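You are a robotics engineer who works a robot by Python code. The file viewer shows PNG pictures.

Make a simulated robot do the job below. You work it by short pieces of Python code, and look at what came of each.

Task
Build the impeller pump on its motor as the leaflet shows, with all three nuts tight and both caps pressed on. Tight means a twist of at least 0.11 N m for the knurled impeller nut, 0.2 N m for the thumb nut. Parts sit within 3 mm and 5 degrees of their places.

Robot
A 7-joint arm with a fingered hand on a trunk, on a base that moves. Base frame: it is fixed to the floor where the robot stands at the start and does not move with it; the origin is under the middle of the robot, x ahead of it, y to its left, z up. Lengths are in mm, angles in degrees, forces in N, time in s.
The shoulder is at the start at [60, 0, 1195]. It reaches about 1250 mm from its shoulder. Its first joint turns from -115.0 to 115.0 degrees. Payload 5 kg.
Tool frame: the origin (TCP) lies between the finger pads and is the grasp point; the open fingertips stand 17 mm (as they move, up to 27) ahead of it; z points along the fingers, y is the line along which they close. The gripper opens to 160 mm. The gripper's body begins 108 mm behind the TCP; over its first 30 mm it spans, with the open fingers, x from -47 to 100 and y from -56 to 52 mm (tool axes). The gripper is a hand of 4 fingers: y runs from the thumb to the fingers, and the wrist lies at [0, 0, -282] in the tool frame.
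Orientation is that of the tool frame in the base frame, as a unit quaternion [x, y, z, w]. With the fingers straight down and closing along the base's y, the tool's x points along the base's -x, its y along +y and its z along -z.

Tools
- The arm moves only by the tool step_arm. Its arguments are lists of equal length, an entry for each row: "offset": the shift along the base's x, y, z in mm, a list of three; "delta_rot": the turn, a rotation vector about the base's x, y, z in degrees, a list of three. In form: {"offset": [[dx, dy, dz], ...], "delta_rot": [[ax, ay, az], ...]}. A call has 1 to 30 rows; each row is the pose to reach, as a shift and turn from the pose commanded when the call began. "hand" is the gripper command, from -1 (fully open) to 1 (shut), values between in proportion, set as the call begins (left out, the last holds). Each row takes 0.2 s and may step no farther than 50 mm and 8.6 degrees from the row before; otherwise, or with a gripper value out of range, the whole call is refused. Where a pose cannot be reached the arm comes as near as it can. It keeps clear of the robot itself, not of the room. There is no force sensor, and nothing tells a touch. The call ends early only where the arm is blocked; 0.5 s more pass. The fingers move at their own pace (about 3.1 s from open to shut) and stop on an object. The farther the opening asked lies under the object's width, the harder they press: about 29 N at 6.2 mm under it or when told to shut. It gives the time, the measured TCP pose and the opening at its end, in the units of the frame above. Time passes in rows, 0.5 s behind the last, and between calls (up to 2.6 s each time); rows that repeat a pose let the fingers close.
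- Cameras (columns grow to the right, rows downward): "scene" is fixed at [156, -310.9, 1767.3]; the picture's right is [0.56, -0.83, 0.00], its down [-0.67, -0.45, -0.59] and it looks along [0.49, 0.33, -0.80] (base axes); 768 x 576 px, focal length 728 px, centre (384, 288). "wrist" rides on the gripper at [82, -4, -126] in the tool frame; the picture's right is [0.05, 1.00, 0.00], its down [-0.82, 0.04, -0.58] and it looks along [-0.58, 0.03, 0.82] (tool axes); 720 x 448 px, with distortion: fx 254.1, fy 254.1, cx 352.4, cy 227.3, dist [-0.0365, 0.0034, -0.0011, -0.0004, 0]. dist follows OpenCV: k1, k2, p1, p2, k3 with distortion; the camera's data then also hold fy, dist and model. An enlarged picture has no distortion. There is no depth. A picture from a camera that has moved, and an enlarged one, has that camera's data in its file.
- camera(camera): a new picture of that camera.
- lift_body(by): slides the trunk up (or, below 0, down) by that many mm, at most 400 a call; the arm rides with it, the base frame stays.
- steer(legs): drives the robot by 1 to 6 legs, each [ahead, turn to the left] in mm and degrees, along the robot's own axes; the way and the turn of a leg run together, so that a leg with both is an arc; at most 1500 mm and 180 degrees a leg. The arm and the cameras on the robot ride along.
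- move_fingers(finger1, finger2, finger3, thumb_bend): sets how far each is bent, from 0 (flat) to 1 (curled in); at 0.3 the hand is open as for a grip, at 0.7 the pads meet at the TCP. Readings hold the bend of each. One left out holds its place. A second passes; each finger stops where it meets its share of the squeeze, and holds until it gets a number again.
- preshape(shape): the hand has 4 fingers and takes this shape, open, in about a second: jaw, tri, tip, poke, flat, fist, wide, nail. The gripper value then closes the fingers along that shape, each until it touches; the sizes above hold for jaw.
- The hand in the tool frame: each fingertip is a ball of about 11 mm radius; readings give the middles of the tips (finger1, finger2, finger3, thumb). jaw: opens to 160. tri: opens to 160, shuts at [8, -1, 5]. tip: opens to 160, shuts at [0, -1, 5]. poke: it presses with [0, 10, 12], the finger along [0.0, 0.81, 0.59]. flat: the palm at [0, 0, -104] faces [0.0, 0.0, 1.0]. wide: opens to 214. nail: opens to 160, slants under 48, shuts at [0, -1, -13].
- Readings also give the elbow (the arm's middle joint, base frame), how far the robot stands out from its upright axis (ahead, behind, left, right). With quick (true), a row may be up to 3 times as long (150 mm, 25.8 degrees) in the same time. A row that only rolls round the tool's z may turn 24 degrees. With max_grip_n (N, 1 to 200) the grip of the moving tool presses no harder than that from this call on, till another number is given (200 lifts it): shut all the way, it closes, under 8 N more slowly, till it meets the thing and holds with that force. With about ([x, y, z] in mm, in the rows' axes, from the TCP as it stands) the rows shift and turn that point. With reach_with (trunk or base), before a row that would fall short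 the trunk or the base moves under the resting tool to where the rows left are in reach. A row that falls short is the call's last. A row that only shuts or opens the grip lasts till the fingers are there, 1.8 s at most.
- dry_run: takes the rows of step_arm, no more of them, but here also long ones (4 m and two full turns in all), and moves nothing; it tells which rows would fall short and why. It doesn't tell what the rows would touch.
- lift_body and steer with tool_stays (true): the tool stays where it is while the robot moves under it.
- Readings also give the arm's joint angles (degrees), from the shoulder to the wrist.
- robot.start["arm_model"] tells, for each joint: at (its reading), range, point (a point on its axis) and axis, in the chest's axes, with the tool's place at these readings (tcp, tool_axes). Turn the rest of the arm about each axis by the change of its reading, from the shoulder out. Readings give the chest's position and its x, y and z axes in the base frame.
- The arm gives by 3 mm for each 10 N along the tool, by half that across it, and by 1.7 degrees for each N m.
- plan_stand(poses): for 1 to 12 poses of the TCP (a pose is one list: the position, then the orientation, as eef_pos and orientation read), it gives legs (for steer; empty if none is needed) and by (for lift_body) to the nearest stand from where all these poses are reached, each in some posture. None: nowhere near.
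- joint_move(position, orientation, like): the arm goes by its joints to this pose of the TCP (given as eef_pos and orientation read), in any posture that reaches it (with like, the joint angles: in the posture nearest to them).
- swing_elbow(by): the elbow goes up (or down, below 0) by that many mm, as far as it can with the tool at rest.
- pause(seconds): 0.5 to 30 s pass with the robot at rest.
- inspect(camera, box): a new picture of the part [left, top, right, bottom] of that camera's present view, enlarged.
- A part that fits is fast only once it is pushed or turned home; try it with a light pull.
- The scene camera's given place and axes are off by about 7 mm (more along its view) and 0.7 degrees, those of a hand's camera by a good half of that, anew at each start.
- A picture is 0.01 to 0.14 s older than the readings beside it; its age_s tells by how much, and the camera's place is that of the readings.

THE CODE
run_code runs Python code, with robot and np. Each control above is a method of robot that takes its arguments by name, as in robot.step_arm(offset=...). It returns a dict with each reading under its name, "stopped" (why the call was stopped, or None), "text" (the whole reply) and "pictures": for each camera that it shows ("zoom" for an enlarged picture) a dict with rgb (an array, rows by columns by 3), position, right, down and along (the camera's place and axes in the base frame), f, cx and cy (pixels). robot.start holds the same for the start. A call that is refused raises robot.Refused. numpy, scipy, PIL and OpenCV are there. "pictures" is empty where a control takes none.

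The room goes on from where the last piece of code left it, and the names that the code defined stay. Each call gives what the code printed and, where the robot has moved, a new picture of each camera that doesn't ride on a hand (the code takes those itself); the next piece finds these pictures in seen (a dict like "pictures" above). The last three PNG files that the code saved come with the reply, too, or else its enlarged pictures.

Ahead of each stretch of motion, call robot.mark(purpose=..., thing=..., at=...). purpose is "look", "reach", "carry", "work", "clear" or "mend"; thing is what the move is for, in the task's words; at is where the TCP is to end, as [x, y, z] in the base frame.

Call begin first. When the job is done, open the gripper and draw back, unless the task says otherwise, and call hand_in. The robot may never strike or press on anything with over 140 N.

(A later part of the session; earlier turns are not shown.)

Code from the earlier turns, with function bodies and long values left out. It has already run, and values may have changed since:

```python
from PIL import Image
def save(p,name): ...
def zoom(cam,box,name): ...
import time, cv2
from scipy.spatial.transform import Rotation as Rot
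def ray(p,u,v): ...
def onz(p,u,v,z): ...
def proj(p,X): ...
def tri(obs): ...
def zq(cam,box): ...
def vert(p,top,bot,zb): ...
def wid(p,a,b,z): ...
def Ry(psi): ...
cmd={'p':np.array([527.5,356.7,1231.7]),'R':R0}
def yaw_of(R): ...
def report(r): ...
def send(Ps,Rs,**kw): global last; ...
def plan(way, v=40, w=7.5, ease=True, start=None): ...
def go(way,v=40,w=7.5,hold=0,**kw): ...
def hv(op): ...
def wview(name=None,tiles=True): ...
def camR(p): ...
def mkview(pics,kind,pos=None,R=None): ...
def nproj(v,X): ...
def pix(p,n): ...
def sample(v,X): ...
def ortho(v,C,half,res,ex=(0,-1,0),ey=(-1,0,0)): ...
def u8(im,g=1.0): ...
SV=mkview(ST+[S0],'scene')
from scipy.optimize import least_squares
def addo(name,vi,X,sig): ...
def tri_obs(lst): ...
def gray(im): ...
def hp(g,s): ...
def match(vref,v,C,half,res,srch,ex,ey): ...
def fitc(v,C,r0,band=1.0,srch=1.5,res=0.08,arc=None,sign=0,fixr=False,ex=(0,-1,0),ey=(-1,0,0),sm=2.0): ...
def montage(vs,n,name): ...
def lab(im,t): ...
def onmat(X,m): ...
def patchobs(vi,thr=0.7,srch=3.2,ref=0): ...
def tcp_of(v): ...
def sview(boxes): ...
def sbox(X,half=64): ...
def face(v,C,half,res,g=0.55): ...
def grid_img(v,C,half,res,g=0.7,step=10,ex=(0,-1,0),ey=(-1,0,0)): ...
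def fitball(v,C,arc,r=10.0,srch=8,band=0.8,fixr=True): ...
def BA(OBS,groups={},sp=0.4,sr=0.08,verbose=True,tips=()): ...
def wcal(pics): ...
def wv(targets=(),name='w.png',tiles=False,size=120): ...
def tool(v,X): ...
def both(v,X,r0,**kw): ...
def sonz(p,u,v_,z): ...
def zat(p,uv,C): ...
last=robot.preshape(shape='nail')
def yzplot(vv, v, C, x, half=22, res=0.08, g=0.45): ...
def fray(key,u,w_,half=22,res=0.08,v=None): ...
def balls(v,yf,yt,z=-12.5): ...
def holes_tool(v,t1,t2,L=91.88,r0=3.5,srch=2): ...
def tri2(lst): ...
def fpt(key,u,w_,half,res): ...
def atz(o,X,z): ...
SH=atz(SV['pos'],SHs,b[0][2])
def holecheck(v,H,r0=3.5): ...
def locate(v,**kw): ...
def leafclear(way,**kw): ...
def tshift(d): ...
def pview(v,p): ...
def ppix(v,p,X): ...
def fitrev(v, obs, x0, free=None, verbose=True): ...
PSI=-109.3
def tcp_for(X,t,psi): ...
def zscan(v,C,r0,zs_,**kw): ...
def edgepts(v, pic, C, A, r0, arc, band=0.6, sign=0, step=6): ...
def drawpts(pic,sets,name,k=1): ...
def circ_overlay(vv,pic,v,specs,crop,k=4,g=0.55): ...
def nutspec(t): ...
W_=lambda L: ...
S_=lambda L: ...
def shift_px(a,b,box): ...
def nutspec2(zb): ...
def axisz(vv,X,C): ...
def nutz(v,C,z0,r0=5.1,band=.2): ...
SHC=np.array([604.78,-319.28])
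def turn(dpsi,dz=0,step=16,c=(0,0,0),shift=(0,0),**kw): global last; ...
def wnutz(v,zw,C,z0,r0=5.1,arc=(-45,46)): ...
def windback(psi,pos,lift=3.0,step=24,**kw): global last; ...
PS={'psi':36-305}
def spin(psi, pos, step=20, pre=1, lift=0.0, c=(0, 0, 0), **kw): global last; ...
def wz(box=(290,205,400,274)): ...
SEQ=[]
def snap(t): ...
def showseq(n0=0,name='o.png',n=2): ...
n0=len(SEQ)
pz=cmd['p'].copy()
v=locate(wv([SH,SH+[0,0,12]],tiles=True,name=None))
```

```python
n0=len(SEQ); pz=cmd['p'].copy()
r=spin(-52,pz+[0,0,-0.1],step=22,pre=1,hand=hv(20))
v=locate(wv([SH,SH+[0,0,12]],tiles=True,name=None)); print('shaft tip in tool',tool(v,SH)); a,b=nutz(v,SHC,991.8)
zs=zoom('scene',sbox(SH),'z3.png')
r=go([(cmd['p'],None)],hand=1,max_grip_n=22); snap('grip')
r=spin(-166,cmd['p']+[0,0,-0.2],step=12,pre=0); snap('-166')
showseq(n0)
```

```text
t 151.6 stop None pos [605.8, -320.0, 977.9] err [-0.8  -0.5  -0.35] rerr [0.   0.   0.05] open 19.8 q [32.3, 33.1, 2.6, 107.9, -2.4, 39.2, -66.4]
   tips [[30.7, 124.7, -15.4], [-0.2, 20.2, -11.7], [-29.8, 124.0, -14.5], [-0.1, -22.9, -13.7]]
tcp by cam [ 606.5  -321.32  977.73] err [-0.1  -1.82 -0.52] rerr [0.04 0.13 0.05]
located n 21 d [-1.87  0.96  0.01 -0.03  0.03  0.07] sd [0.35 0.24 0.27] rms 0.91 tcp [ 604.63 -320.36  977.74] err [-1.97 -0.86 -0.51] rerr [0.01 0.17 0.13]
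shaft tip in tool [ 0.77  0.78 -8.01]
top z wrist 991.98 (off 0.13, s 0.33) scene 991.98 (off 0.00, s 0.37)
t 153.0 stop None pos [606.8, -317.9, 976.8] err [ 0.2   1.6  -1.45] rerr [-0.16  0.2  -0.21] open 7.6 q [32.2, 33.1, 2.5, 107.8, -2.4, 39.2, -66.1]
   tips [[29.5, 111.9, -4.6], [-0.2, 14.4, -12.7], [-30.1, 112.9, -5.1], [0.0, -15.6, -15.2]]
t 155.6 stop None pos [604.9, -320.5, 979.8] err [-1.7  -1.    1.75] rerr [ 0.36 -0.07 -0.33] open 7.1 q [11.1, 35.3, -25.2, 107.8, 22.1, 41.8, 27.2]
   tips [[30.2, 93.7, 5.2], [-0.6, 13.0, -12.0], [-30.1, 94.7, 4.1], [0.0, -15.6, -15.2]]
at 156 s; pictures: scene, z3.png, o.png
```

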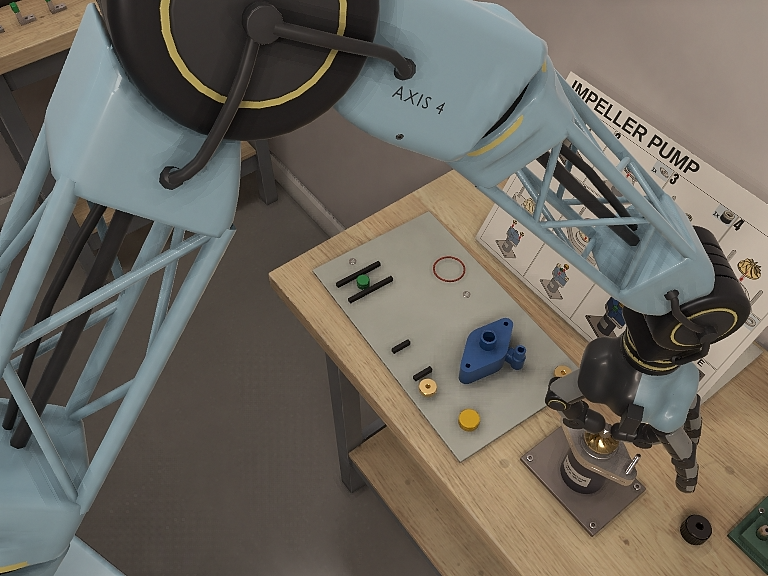

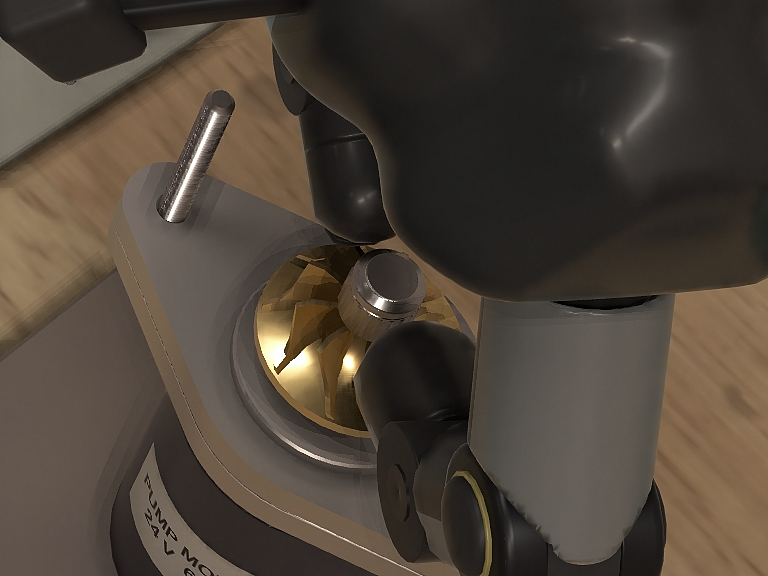

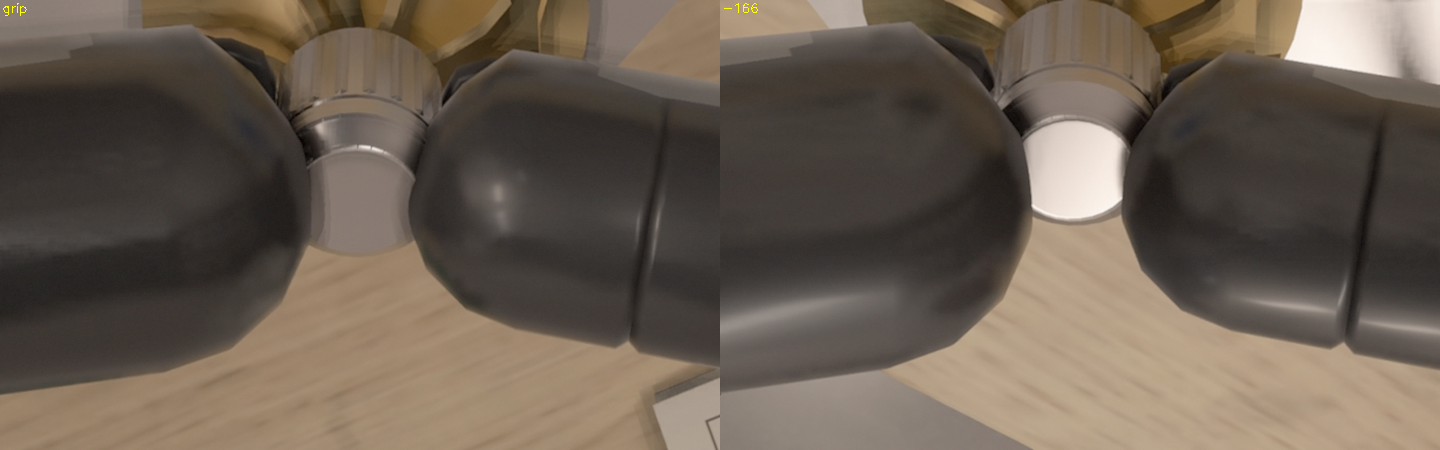

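```python
def knurl(vv,C,z,r0,az0,span=50,h=1.2):
    th=np.radians(np.arange(az0-span,az0+span,0.25)); zz=np.linspace(z-h,z+h,16)
    X=np.stack([C[0]+r0*np.cos(th)[None,:]+0*zz[:,None],C[1]+r0*np.sin(th)[None,:]+0*zz[:,None],zz[:,None]+0*th[None,:]],-1)
    return sample(vv,X)[0]
def unwrap(v,C,z,r0,h=5,span=60,rt=None):
    az=np.degrees(np.arctan2(*(v['pos'][:2]-C[:2])[::-1])); az=round(az/5)*5 if rt is None else rt
    th=np.radians(np.arange(az-span,az+span,0.2)); zz=np.arange(z+h,z-h,-0.06)
    X=np.stack([C[0]+r0*np.cos(th)[None,:]+0*zz[:,None],C[1]+r0*np.sin(th)[None,:]+0*zz[:,None],zz[:,None]+0*th[None,:]],-1)
    return u8(sample(v,X)[0],0.6),az
pz=cmd['p'].copy()
r=spin(-124,pz+[0,0,0.2],step=16,pre=1,hand=hv(20))
vK1=locate(wv([SH,SH+[0,0,6]],tiles=True,name=None)); print('shaft tip in tool',tool(vK1,SH)); a,b=nutz(vK1,SHC,991.8)
n0=len(SEQ); snap('open')
r=go([(cmd['p'],None)],hand=1,max_grip_n=40,hold=3); snap('grip')
r=spin(-133,cmd['p'],step=6,pre=0); snap('-133')
r=spin(-160,cmd['p'],step=7,pre=0); snap('-160')
showseq(n0)
```

```text
t 158.0 stop None pos [605.0, -319.5, 978.5] err [-1.6   0.    0.25] rerr [-0.11  0.2  -0.05] open 20.4 q [17.9, 34.0, -16.0, 107.8, 13.7, 40.2, -7.9]
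   tips [[30.2, 124.5, -14.3], [-0.1, 20.0, -12.3], [-30.4, 125.8, -14.8], [0.0, -22.4, -13.3]]
tcp by cam [ 604.22 -320.68  977.  ] err [-2.38 -1.18 -1.25] rerr [0.07 0.12 0.01]
located n 19 d [-0.69  1.1   1.1  -0.04  0.06 -0.03] sd [0.4  0.29 0.13] rms 0.62 tcp [ 603.36 -319.64  978.19] err [-3.24 -0.14 -0.06] rerr [ 0.03  0.18 -0.02]
shaft tip in tool [ 1.09  0.95 -7.55]
top z wrist 991.78 (off 0.39, s 0.47) scene 991.93 (off 0.09, s 0.43)
t 160.1 stop None pos [605.3, -320.0, 978.4] err [-1.3  -0.5   0.15] rerr [-0.11  0.2  -0.05] open 7.1 q [17.9, 33.9, -16.0, 107.8, 13.7, 40.3, -7.8]
   tips [[30.5, 98.2, 2.7], [0.0, 13.8, -11.3], [-29.6, 99.1, 3.0], [0.1, -15.9, -15.0]]
t 161.0 stop None pos [605.0, -320.1, 978.7] err [-1.6  -0.6   0.45] rerr [ 0.15 -0.06  0.39] open 7.0 q [16.5, 34.2, -18.0, 107.8, 15.6, 40.5, -0.9]
   tips [[30.8, 94.9, 4.8], [0.0, 13.8, -11.3], [-29.6, 99.1, 3.0], [0.1, -15.9, -15.0]]
t 162.4 stop None pos [605.6, -320.5, 980.0] err [-1.   -1.    1.75] rerr [0.11 0.02 0.39] open 6.9 q [11.3, 35.3, -24.6, 107.7, 21.1, 41.7, 21.5]
   tips [[30.8, 94.9, 4.8], [0.0, 13.8, -11.3], [-29.6, 99.1, 3.0], [0.1, -15.9, -15.0]]
at 162 s; pictures: scene, o.png
```

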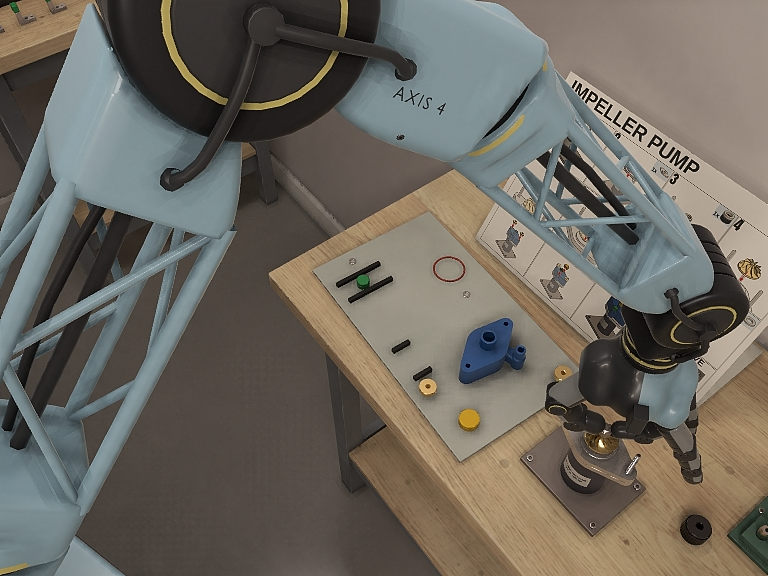

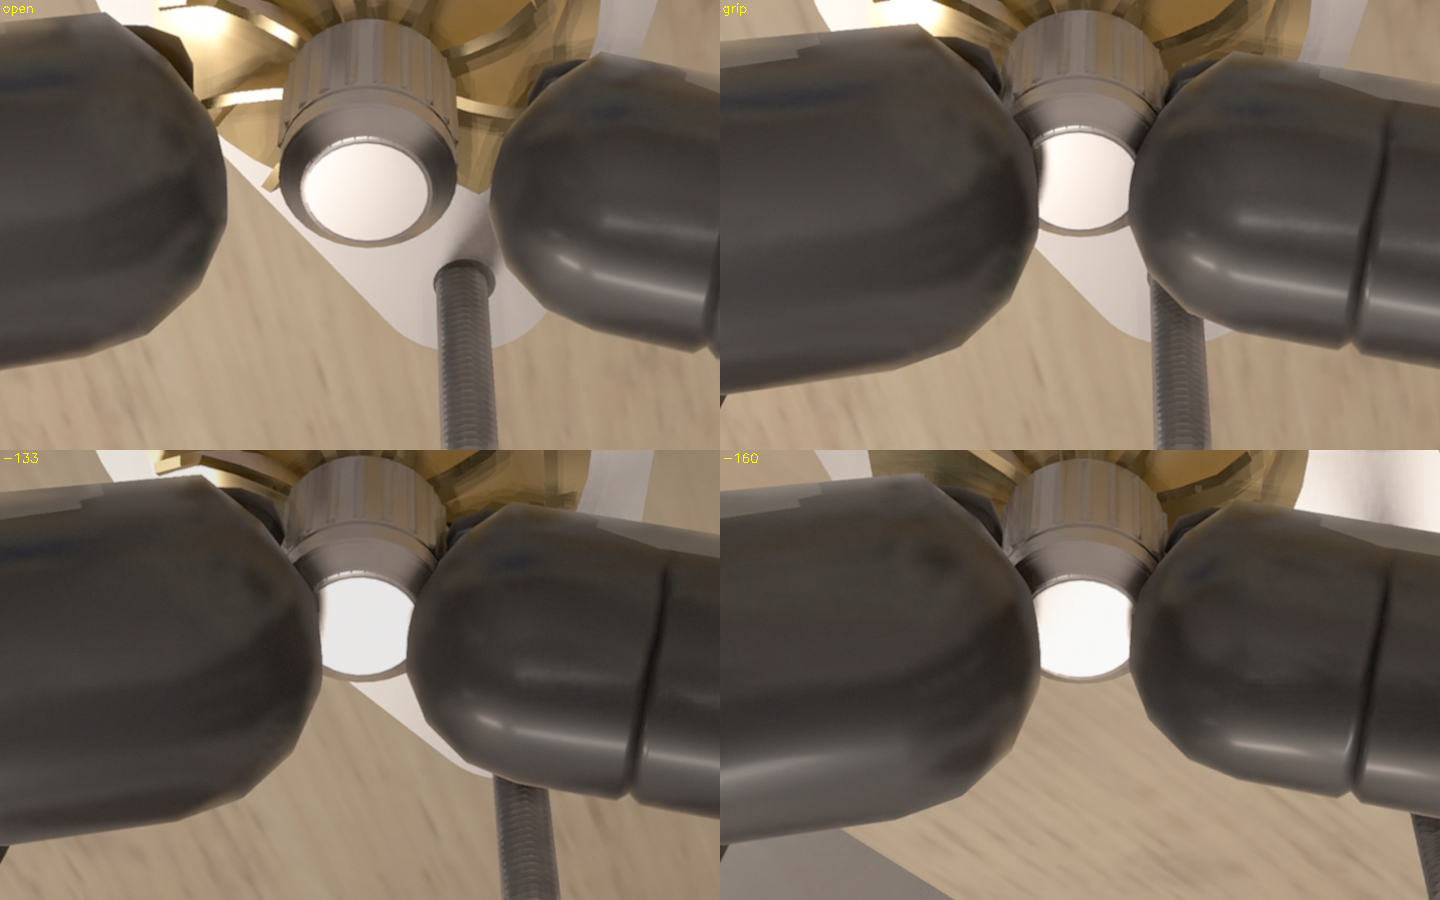

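```python
vL=locate(wv([SH,SH+[0,0,6]],tiles=True,name=None))
robot.mark(purpose='clear',thing='knurled impeller nut',at=[606.6,-319.5,1015])
r=go([(cmd['p'],None)],hand=hv(22))
vK2=locate(wv([SH,SH+[0,0,6]],tiles=True,name=None)); a,b=nutz(vK2,SHC,991.8)
print('spring back deg',(vK2['T']*vL['T'].inv()).as_rotvec(degrees=True))
u1,_=unwrap(vK1,SHC,984,7.15,rt=40); u2,_=unwrap(vK2,SHC,984,7.15,rt=40); u3,_=unwrap(vL,SHC,984,7.15,rt=40)
Image.fromarray(cv2.resize(np.vstack([u1,u3,u2]),None,fx=2,fy=2)).save('o.png')
```

```text
tcp by cam [ 604.55 -320.16  981.49] err [-2.05 -0.66  3.24] rerr [-0.03  0.21  0.53]
located n 13 d [-0.51  0.93 -1.17  0.01  0.02  0.02] sd [0.45 0.41 0.22] rms 0.72 tcp [ 604.   -319.23  980.34] err [-2.6   0.27  2.09] rerr [-0.01  0.23  0.55]
t 164.2 stop None pos [606.4, -319.7, 978.1] err [-0.2  -0.2  -0.15] rerr [0.09 0.13 0.15] open 22.9 q [11.3, 35.4, -24.7, 107.8, 21.3, 41.5, 21.8]
   tips [[29.9, 122.2, -11.6], [0.6, 21.7, -11.9], [-30.3, 123.4, -14.2], [0.0, -24.1, -14.6]]
tcp by cam [ 605.16 -320.56  978.  ] err [-1.44 -1.06 -0.25] rerr [0.02 0.09 0.09]
located n 14 d [-1.11  1.23  0.09 -0.02  0.08 -0.03] sd [0.44 0.39 0.21] rms 0.71 tcp [ 603.86 -319.35  978.22] err [-2.74  0.15 -0.03] rerr [0.   0.17 0.06]
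top z wrist 992.70 (off 0.13, s 0.48) scene 991.69 (off 0.05, s 0.28)
spring back deg [ 0.01 -0.06 -0.49]
at 164 s; pictures: scene, o.png
```

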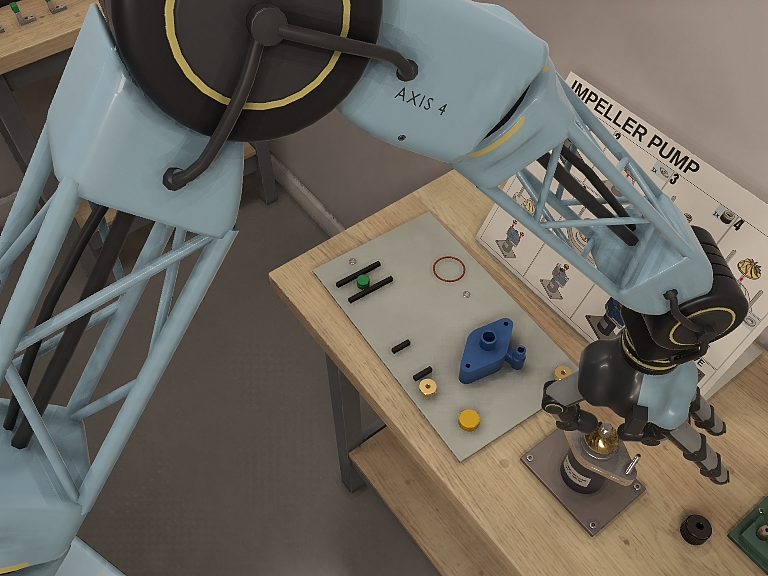

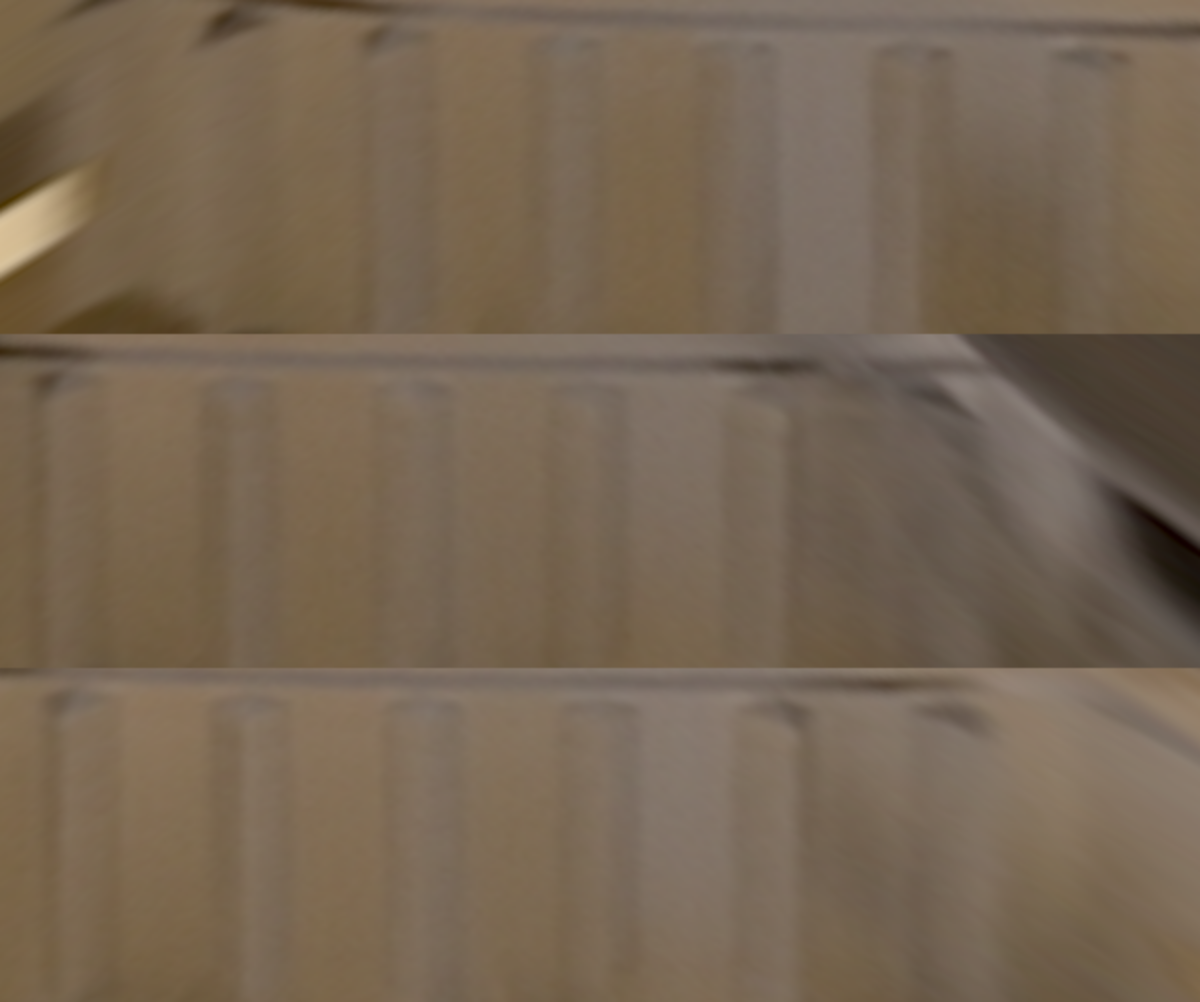

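```python
sv=sview([sbox(np.array([801,-9,858.]))])
fo=fitc(sv,np.array([801,-9,858.3]),25.8,band=.8,srch=6,res=0.12); fi=fitc(sv,fo['X'],22.8,band=.6,srch=1,res=0.12)
print(fo['X'],fo['r'],fi['X'],fi['r']); OR=(fo['X']+fi['X'])/2
way=[([606.6,-319.5,1022],Ry(-150))]
r=go(way,v=20,w=7,hand=hv(48))
way=[([680,-200,1010],Ry(-90)),([775,-45,935],Ry(-32)),(OR+[1.5,0.3,30],Ry(-19))]
print(leafclear(way))
robot.mark(purpose='reach',thing='O-ring',at=[float(OR[0]),float(OR[1]),857])
Ps,Rs=plan(way,42,8); P2,R2=plan([(np.r_[OR[:2]+[1.5,0.3],863],None)],9,8,ease=False,start=(Ps[-1],Rs[-1]))
r=send(Ps+P2,Rs+R2)
v=locate(wv([OR],tiles=True,size=160))
fo=fitc(v,OR,25.9,band=.5,srch=3,res=0.1); fi=fitc(v,OR,22.7,band=.5,srch=3,res=0.1); print(fo['X'],fo['r'],fi['X'],fi['r'],tool(v,(fo['X']+fi['X'])/2))
zs=zoom('scene',sbox(OR),'z1.png')
zw=zoom('wrist',[240,150,460,288],'z2.png')
```

```text
[799.55  -2.37 858.3 ] 24.184342694987976 [800.46  -1.9  858.3 ] 23.2425841224071
t 165.8 stop None pos [606.5, -318.4, 1023.8] err [-0.1  1.1  1.8] rerr [ 0.03 -0.11  0.13] open 48.2 q [11.8, 31.4, -23.7, 107.1, 17.2, 44.8, 15.2]
   tips [[29.9, 122.2, -11.6], [-0.2, 33.6, -12.1], [-30.3, 123.6, -15.1], [-0.5, -37.4, -13.6]]
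37.0
t 170.6 stop None pos [801.5, -1.1, 862.3] err [-0.    0.74 -0.7 ] rerr [ 0.    0.   -0.11] open 48.2 q [6.5, 51.7, 9.4, 89.5, -11.6, 39.8, -62.5]
   tips [[29.9, 122.2, -11.6], [-0.2, 33.6, -12.1], [-30.3, 123.6, -15.1], [-0.5, -37.4, -13.6]]
tcp by cam [801.87  -2.95 863.38] err [ 0.37 -1.11  0.38] rerr [-0.02  0.02 -0.28]
located n 4 d [-1.09  0.02 -0.99 -0.01 -0.04  0.06] sd [0.26 0.4  0.23] rms 0.84 tcp [800.88  -2.86 862.44] err [-0.62 -1.03 -0.56] rerr [-0.03 -0.01 -0.22]
[801.68  -1.85 858.3 ] 25.87521410985483 [801.4   -1.79 858.3 ] 22.59109450977157 [-0.27  1.2   4.14]
at 171 s; pictures: scene, w.png, z1.png, z2.png
```

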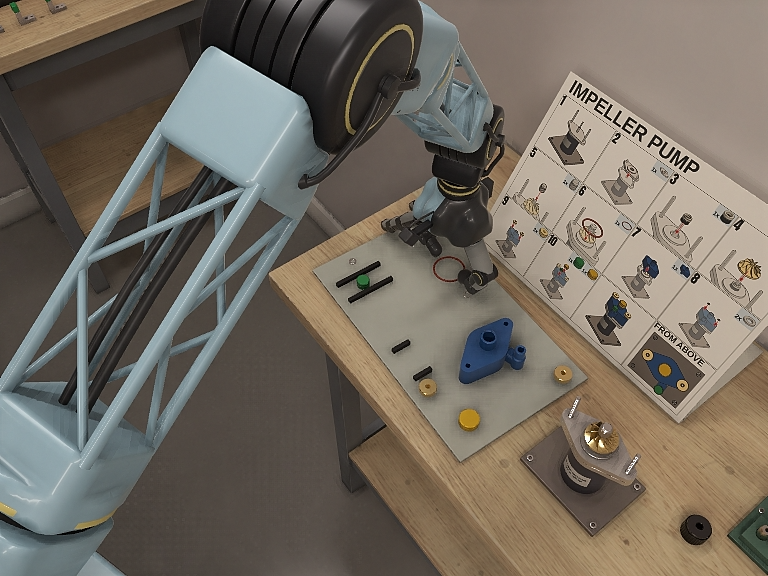

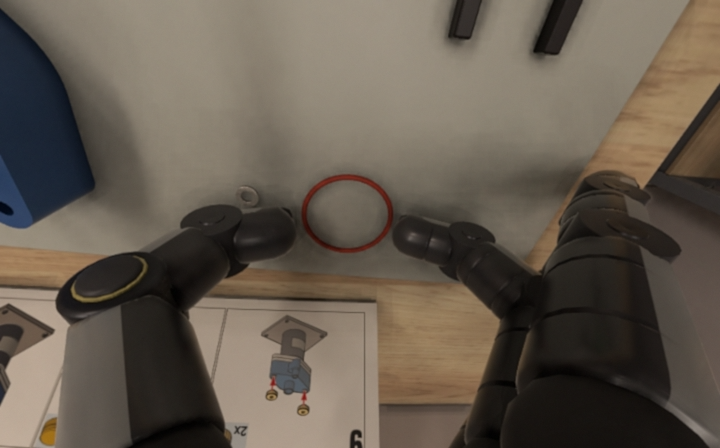

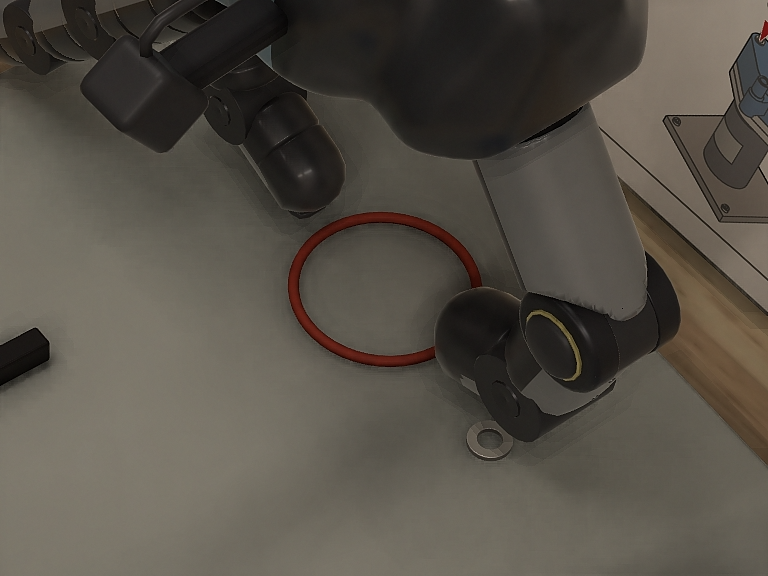

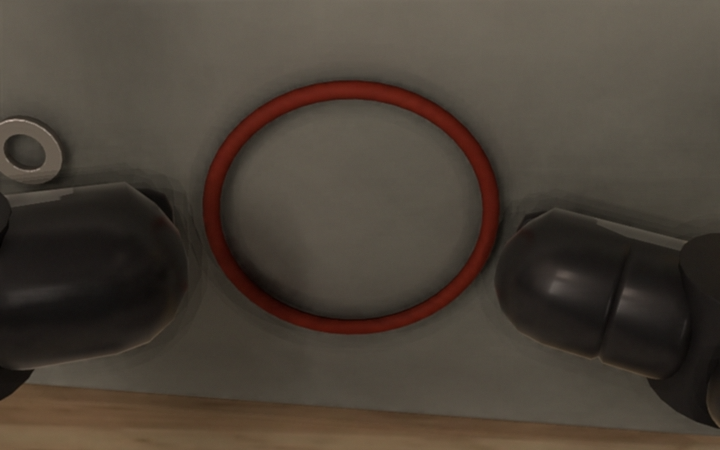

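```python
zw0=zw
r=go([(cmd['p']+tshift([-0.1,1.0,6.4]),None)],v=4)
v=locate(wv([OR],tiles=True,size=160,name=None))
fo=fitc(v,OR,25.9,band=.5,srch=3,res=0.1); fi=fitc(v,OR,22.7,band=.5,srch=3,res=0.1); print(fo['X'],fo['r'],fi['X'],fi['r'],tool(v,(fo['X']+fi['X'])/2))
zw=zoom('wrist',[240,150,460,288],'z2.png')
print('thumb',shift_px(zw0,zw,(40,175,185,330)),'finger',shift_px(zw0,zw,(505,200,680,370)))
zs=zoom('scene',sbox(OR),'z1.png')
```

```text
t 171.3 stop None pos [800.9, -0.9, 856.6] err [-1.02  0.02  0.  ] rerr [ 0.    0.   -0.11] open 48.2 q [6.3, 52.1, 9.3, 89.6, -11.6, 39.2, -62.3]
   tips [[29.9, 122.2, -11.6], [-0.2, 33.6, -12.1], [-30.3, 123.6, -15.1], [-0.5, -37.4, -13.6]]
tcp by cam [801.35  -1.02 857.08] err [-0.58 -0.1   0.48] rerr [-0.   -0.06 -0.29]
locate: too few 3
[803.16  -1.55 858.3 ] 26.09518524115917 [802.86  -1.47 858.3 ] 22.733850898788504 [-1.74  0.09 -1.22]
thumb (0, 0, 0.85) finger (0, 0, 0.96)
at 171 s; pictures: scene, z2.png, z1.png
```

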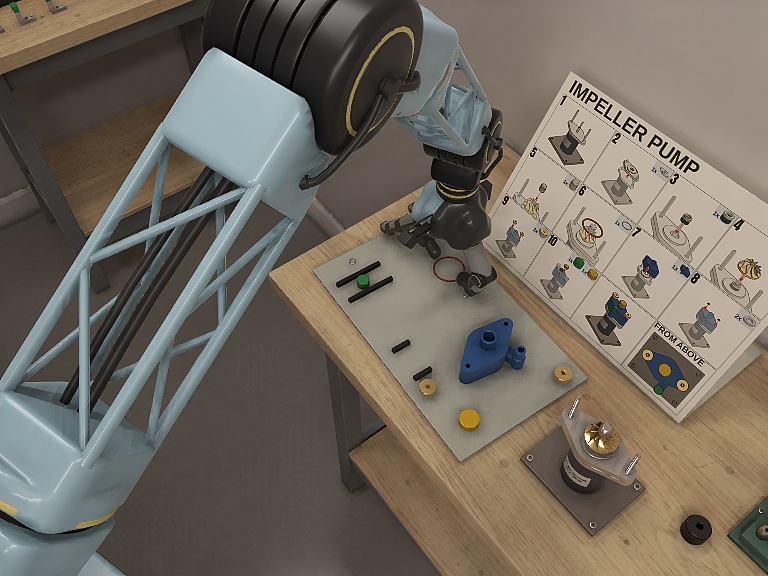

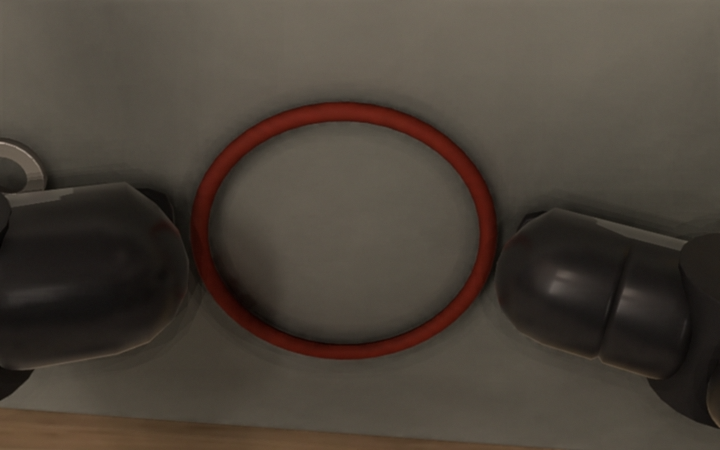

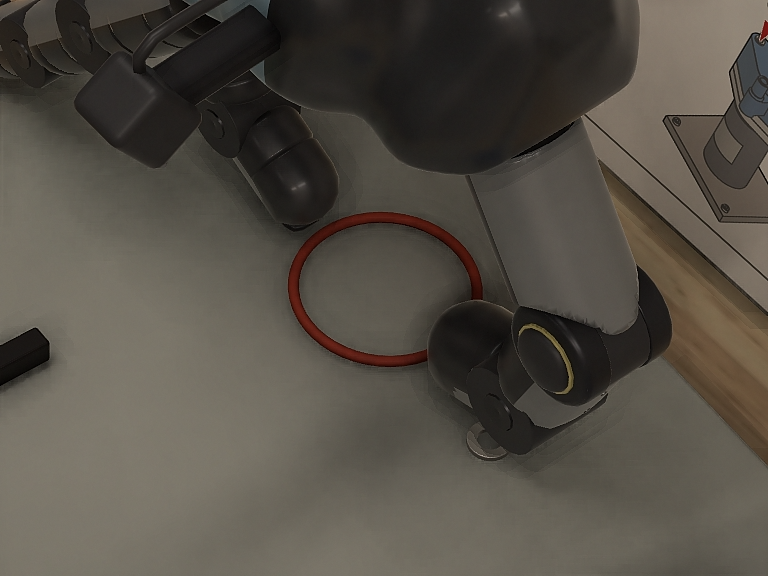

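```python
r=go([(cmd['p']+tshift([-1.0,0,1.0]),None)])
zw=zq('wrist',[240,150,460,288])
print('thumb',shift_px(zw0,zw,(40,175,185,330)),'finger',shift_px(zw0,zw,(505,200,680,370))); save(zw,'z1.png')
r=go([(cmd['p'],None)],hand=1,max_grip_n=4)
zw=zoom('wrist',[240,150,460,288],'z2.png')
zs=zoom('scene',sbox(OR),'z3.png')
```

```text
t 171.8 stop None pos [800.9, -1.1, 854.4] err [-1.97  0.15 -1.2 ] rerr [ 0.    0.   -0.34] open 48.2 q [6.3, 52.3, 9.3, 89.3, -11.6, 39.3, -62.3]
   tips [[29.9, 122.2, -11.6], [-0.2, 33.6, -12.1], [-30.3, 123.6, -15.1], [-0.5, -37.4, -13.6]]
thumb (0, 0, 0.84) finger (0, 0, 0.95)
t 173.0 stop None pos [802.5, 0.2, 856.9] err [-0.37  1.45  1.3 ] rerr [ 0.34 -0.06 -0.34] open 41.1 q [6.6, 52.2, 9.6, 89.3, -11.5, 39.2, -62.5]
   tips [[29.8, 116.8, -8.2], [0.6, 31.4, -12.6], [-30.4, 116.3, -6.9], [-0.1, -33.2, -13.8]]
at 173 s; pictures: scene, z1.png, z2.png, z3.png
```

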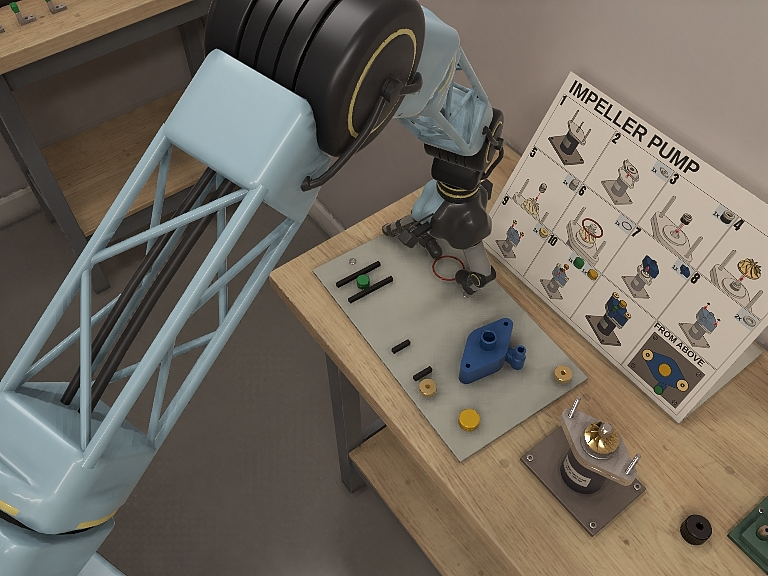

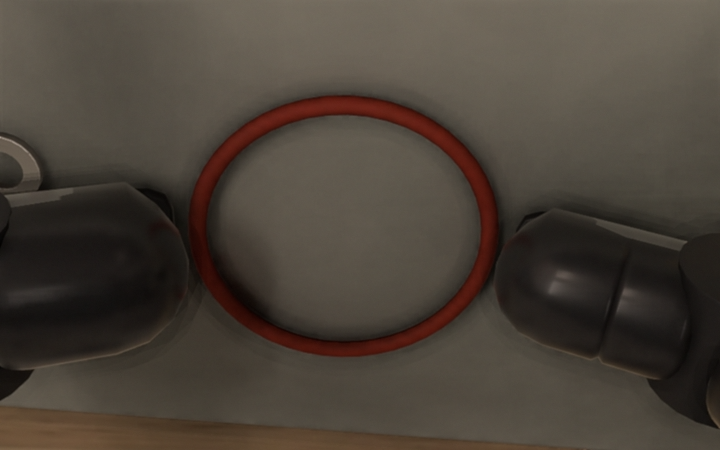

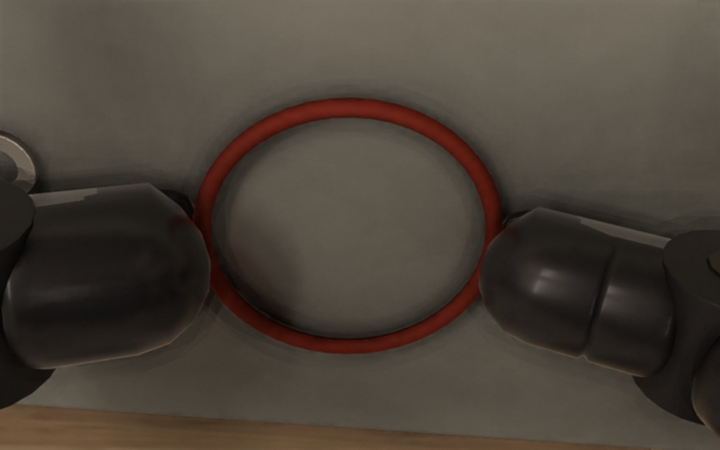

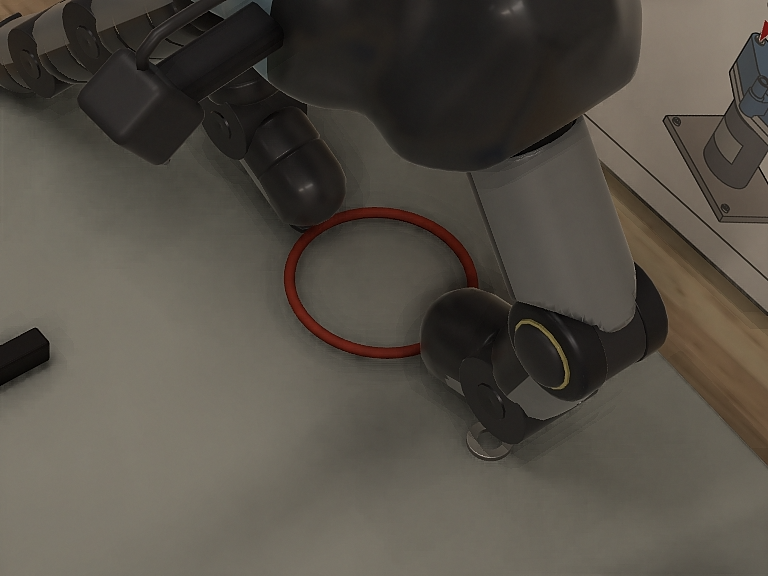

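```python
robot.mark(purpose='carry',thing='O-ring',at=[605,-319,953])
r=go([(cmd['p']+[0,0,32],None)],v=8)
v=locate(wv([OR+[0,0,32]],tiles=True,size=160,name=None))
zw=zoom('wrist',[240,150,460,288],'z2.png')
zs=zoom('scene',sbox(OR+[0,0,32]),'z3.png')
def redpts(pic):
    im=pic['rgb'].astype(float); m=(im[...,0]>1.7*im[...,1])&(im[...,0]>35)&(im[...,0]>1.7*im[...,2]); m=cv2.morphologyEx(m.astype(np.uint8),cv2.MORPH_OPEN,np.ones((3,3)))
    yy,xx=np.nonzero(m); return np.c_[xx+.5,yy+.5]
def ringfit(v,pics,x0,R_=24.25):
    rays=[]
    for vv,pic in pics:
        U=redpts(pic); Cc_=v['P']+v['T'].apply(x0[:3]); U=U[np.random.RandomState(0).permutation(len(U))[:900]]
        D=vv['R'].apply(np.c_[(U[:,0]-pic['cx'])/pic['f'],(U[:,1]-pic['cy'])/pic['f'],np.ones(len(U))]); D/=np.linalg.norm(D,axis=1)[:,None]
        o=tool(v,vv['pos']); D=v['T'].inv().apply(D); X=o+D*((x0[2]-o[2])/D[:,2])[:,None]; k=np.abs(np.linalg.norm(X[:,:2]-x0[:2],axis=1)-R_)<9; rays.append((o,D[k]))
    def f(x):
        A=Rot.from_rotvec([x[3],x[4],0],degrees=True); out=[]
        for o,D in rays:
            oo=A.inv().apply(o-x[:3]); DD=A.inv().apply(D); X=oo+DD*(-oo[2]/DD[:,2])[:,None]; out.append(np.linalg.norm(X[:,:2],axis=1)-R_)
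        return np.concatenate(out)
    s=least_squares(f,np.array(x0,float),loss='soft_l1',f_scale=2.0); print('ring',s.x,'rms %.2f'%s.fun.std(),[len(D) for o,D in rays]); return s.x
x=ringfit(v,[(v,zw),(SV,zs)],np.array([0,0,-2.,0,0]))
```

```text
t 174.5 stop None pos [802.4, 0.0, 887.4] err [-0.47  1.25 -0.2 ] rerr [-0.02 -0.11 -0.11] open 41.1 q [6.2, 49.6, 9.0, 89.6, -10.4, 41.5, -63.2]
   tips [[30.3, 106.6, -1.1], [0.6, 31.4, -12.6], [-29.4, 106.0, -1.9], [-0.1, -33.2, -13.8]]
tcp by cam [802.28  -1.4  888.23] err [-0.58 -0.15  0.63] rerr [ 0.01 -0.17 -0.29]
located n 10 d [-0.52 -0.13 -0.55 -0.    0.03  0.06] sd [0.22 0.14 0.17] rms 0.80 tcp [801.72  -1.46 887.64] err [-1.15 -0.21  0.04] rerr [ 0.   -0.14 -0.23]
ring [ 0.25  0.86 -2.8   0.64  1.87] rms 0.97 [900, 875]
at 174 s; pictures: scene, z2.png, z3.png
```

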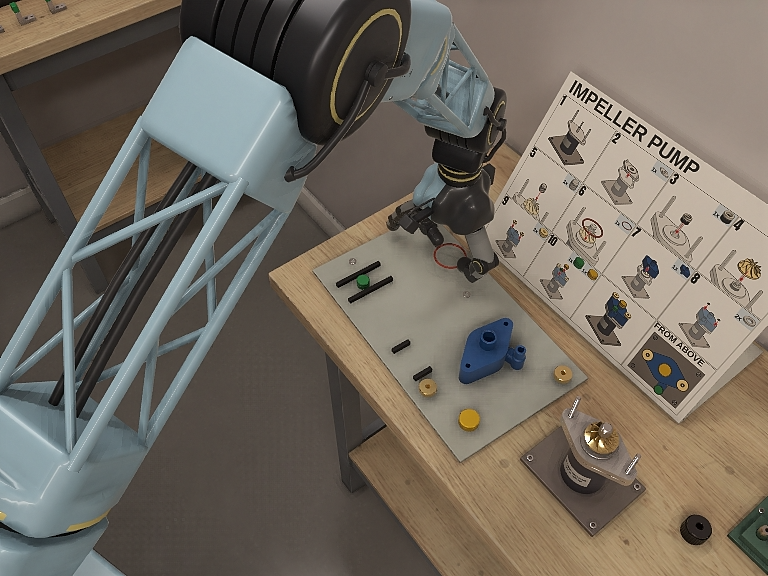

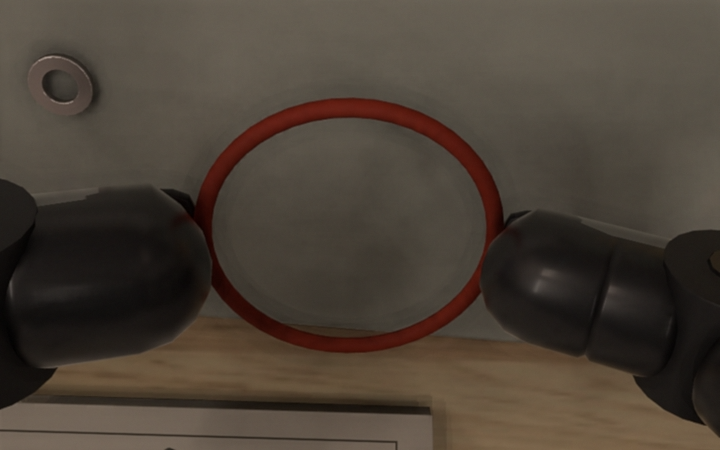

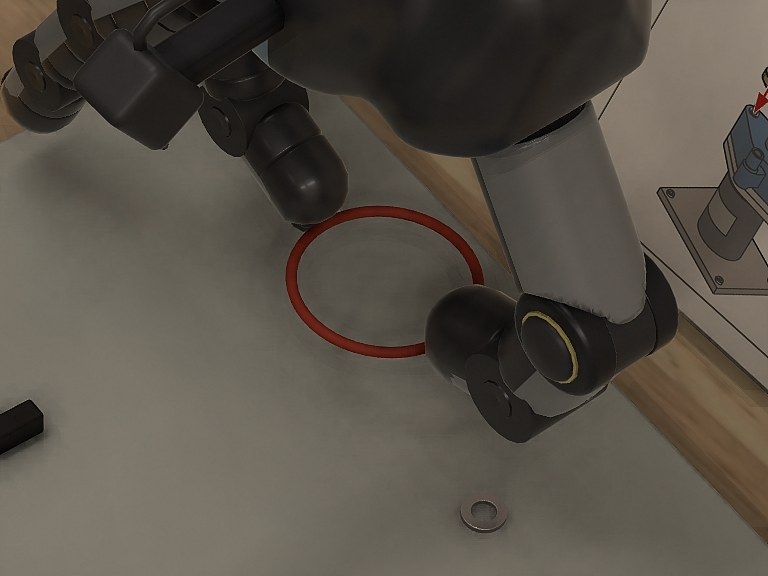

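```python
ERR=np.array([-2.1,0.3,0.2])
tgt=tcp_for([604.8,-319.3,975],[0.25,0.8,-2.8],PSI)
way=[([785,-30,945],Ry(-26)),([680,-190,1018],Ry(-84)),(np.r_[tgt[:2]-ERR[:2]+[3,8],1020],Ry(PSI+1.5)),(np.r_[tgt[:2]-ERR[:2],1000],Ry(PSI))]
print(tgt,leafclear(way))
Ps,Rs=plan(way,30,6.5); P2,R2=plan([(tgt-ERR,None)],8,8,ease=False,start=(Ps[-1],Rs[-1]))
r=send(Ps+P2,Rs+R2); PS['psi']=PSI
v=locate(wv([SH],tiles=True,size=160,name=None)); print('shaft in tool',tool(v,[604.78,-319.28,975]))
zw=zoom('wrist',[240,150,460,288],'z2.png')
zs=zoom('scene',sbox(SH+[0,0,-15]),'z3.png')
x=ringfit(v,[(v,zw),(SV,zs)],x)
```

```text
[ 603.96 -319.27  972.2 ] 40.8
t 179.5 stop None pos [605.9, -320.6, 972.7] err [-0.16 -1.03  0.7 ] rerr [0.03 0.16 0.08] open 41.1 q [21.3, 33.9, -11.6, 108.0, 10.3, 39.2, -19.8]
   tips [[30.3, 106.6, -1.1], [0.6, 31.4, -12.6], [-29.4, 106.0, -1.9], [-0.1, -33.2, -13.8]]
tcp by cam [ 605.27 -319.69  972.77] err [-0.79 -0.12  0.77] rerr [ 0.07 -0.07  0.1 ]
located n 20 d [-1.75  0.51  0.08  0.    0.09  0.01] sd [0.37 0.29 0.13] rms 0.86 tcp [ 603.34 -319.18  972.88] err [-2.72  0.39  0.88] rerr [0.07 0.02 0.11]
shaft in tool [ 0.39  1.39 -2.12]
ring [-0.05  0.72 -3.16  1.12  4.21] rms 1.36 [897, 900]
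at 180 s; pictures: scene, z2.png, z3.png
```

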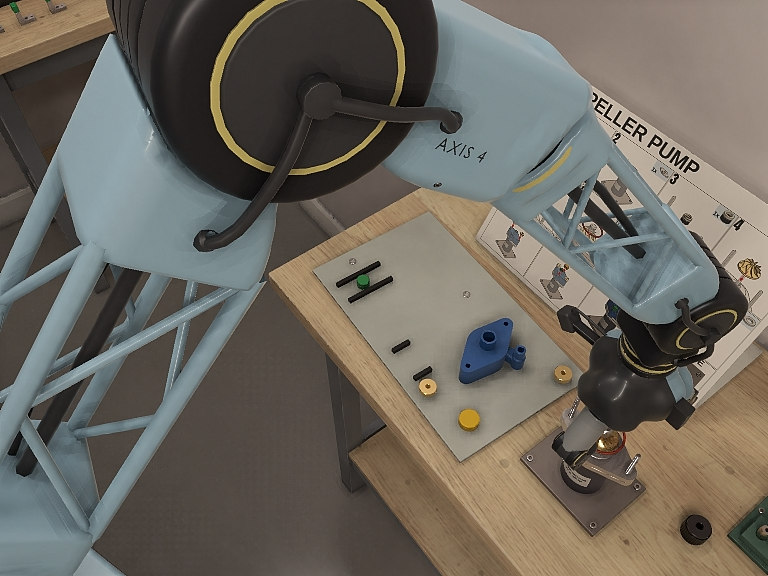

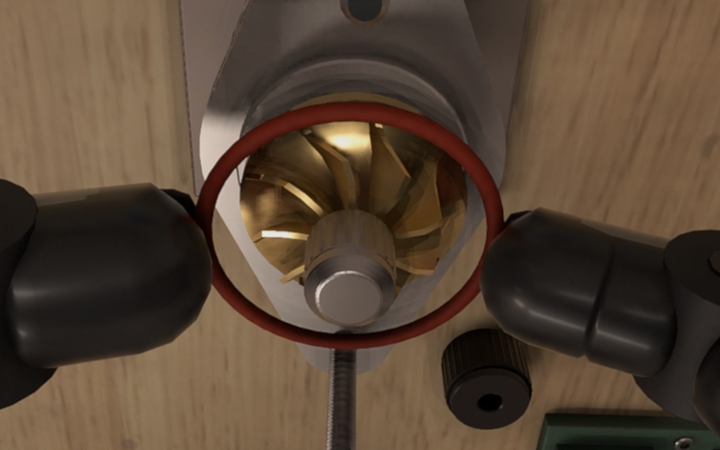

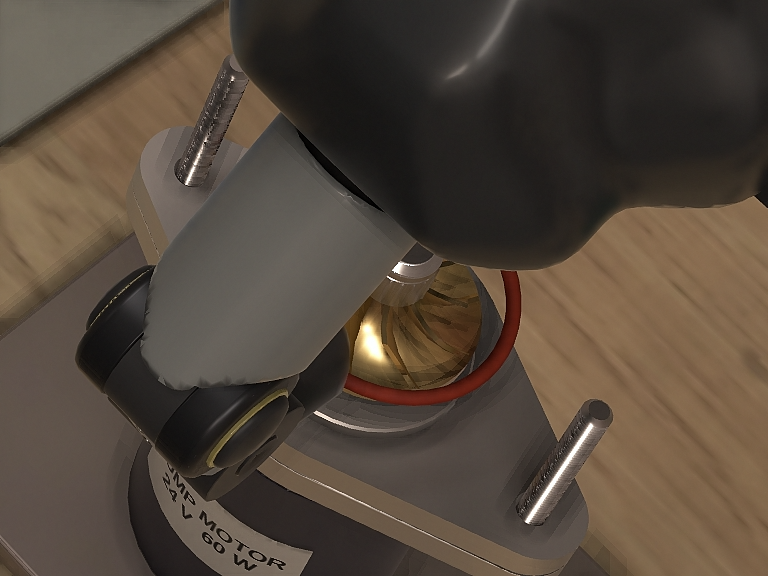

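```python
r=go([(cmd['p']+tshift([0.3,0.5,5]),None),(cmd['p']+tshift([0.3,0.5,19]),None)],v=5)
v=locate(wv([SH+[0,0,-30]],tiles=True,size=160,name=None)); print('shaft in tool',tool(v,[604.78,-319.28,952]))
zw=zoom('wrist',[240,150,460,288],'z2.png')
zs=zoom('scene',sbox(SH+[0,0,-25]),'z3.png')
x=ringfit(v,[(v,zw),(SV,zs)],x)
```

```text
t 181.0 stop None pos [605.7, -320.8, 953.9] err [-0.93 -1.35  0.9 ] rerr [0.03 0.16 0.08] open 41.1 q [21.7, 35.6, -11.2, 108.1, 10.7, 37.5, -20.2]
   tips [[30.3, 106.6, -1.1], [0.6, 31.4, -12.6], [-29.4, 106.0, -1.9], [-0.1, -33.2, -13.8]]
tcp by cam [ 604.86 -321.13  952.91] err [-1.78 -1.68 -0.09] rerr [0.14 0.02 0.09]
located n 19 d [-0.63  1.24  0.43 -0.02 -0.02  0.03] sd [0.35 0.3  0.13] rms 0.93 tcp [ 604.3  -319.93  953.36] err [-2.33 -0.48  0.36] rerr [0.13 0.   0.11]
shaft in tool [0.77 0.24 1.36]
ring [ 0.17  0.94 -4.35  1.09  4.94] rms 2.31 [898, 900]
at 181 s; pictures: scene, z2.png, z3.png
```

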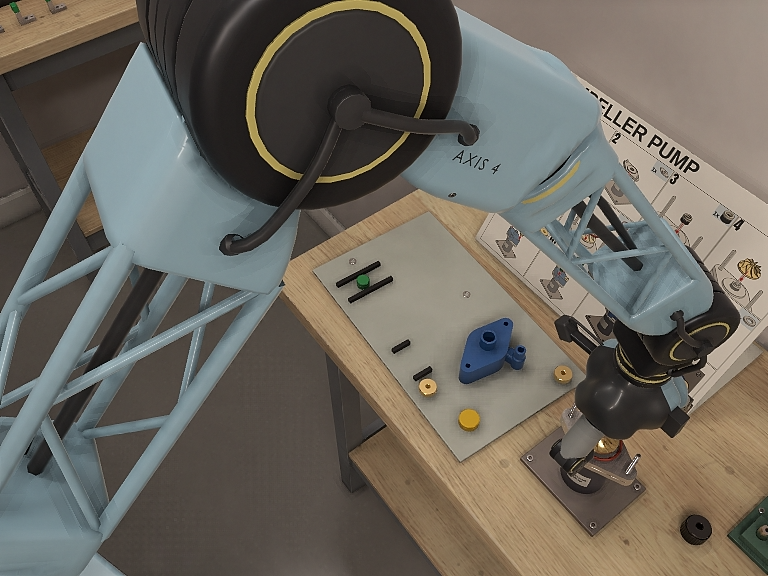

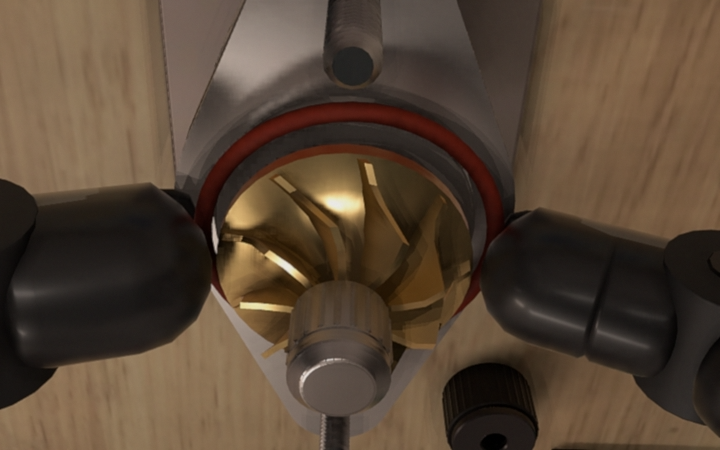

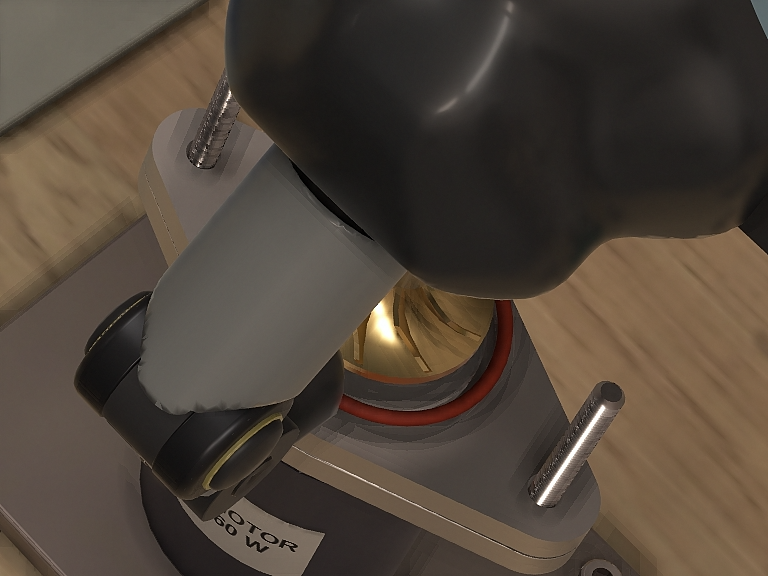

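```python
r=go([(cmd['p']+tshift([0.5,-0.4,1.2]),None),(cmd['p']+tshift([0.5,-0.4,4.8]),None)],v=1.8)
v=locate(wv([SH+[0,0,-30]],tiles=True,size=160,name=None)); print('shaft in tool',tool(v,[604.78,-319.28,952]))
zw=zoom('wrist',[240,150,460,288],'z1.png')
robot.mark(purpose='clear',thing='O-ring',at=[606.5,-319,1020])
r=go([(cmd['p']+[0,0,0.8],None)],hand=hv(48),hold=2)
zw=zoom('wrist',[240,150,460,288],'z2.png')
zs=zoom('scene',sbox(SH+[0,0,-25]),'z3.png')
```

```text
t 182.3 stop None pos [606.1, -318.2, 948.9] err [-0.32  0.65  0.7 ] rerr [0.03 0.16 0.08] open 41.1 q [21.7, 36.0, -11.0, 108.2, 10.9, 36.9, -20.1]
   tips [[30.3, 106.6, -1.1], [0.6, 31.4, -12.6], [-29.4, 106.0, -1.9], [-0.1, -33.2, -13.8]]
tcp by cam [ 605.94 -318.51  948.44] err [-0.48  0.34  0.24] rerr [0.12 0.03 0.18]
located n 18 d [-1.22 -0.16 -0.14 -0.02  0.03 -0.07] sd [0.35 0.29 0.13] rms 1.02 tcp [ 604.56 -318.7   948.35] err [-1.86  0.15  0.15] rerr [0.1  0.06 0.11]
shaft in tool [-0.47  0.39 -3.66]
t 183.8 stop None pos [606.1, -318.2, 949.1] err [-0.32  0.65  0.1 ] rerr [0.03 0.16 0.08] open 49.0 q [21.7, 36.0, -11.0, 108.2, 10.9, 36.9, -20.2]
   tips [[30.1, 122.5, -11.7], [0.4, 35.4, -10.4], [-29.9, 125.3, -15.4], [0.2, -37.4, -13.1]]
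at 184 s; pictures: scene, z1.png, z2.png, z3.png
```

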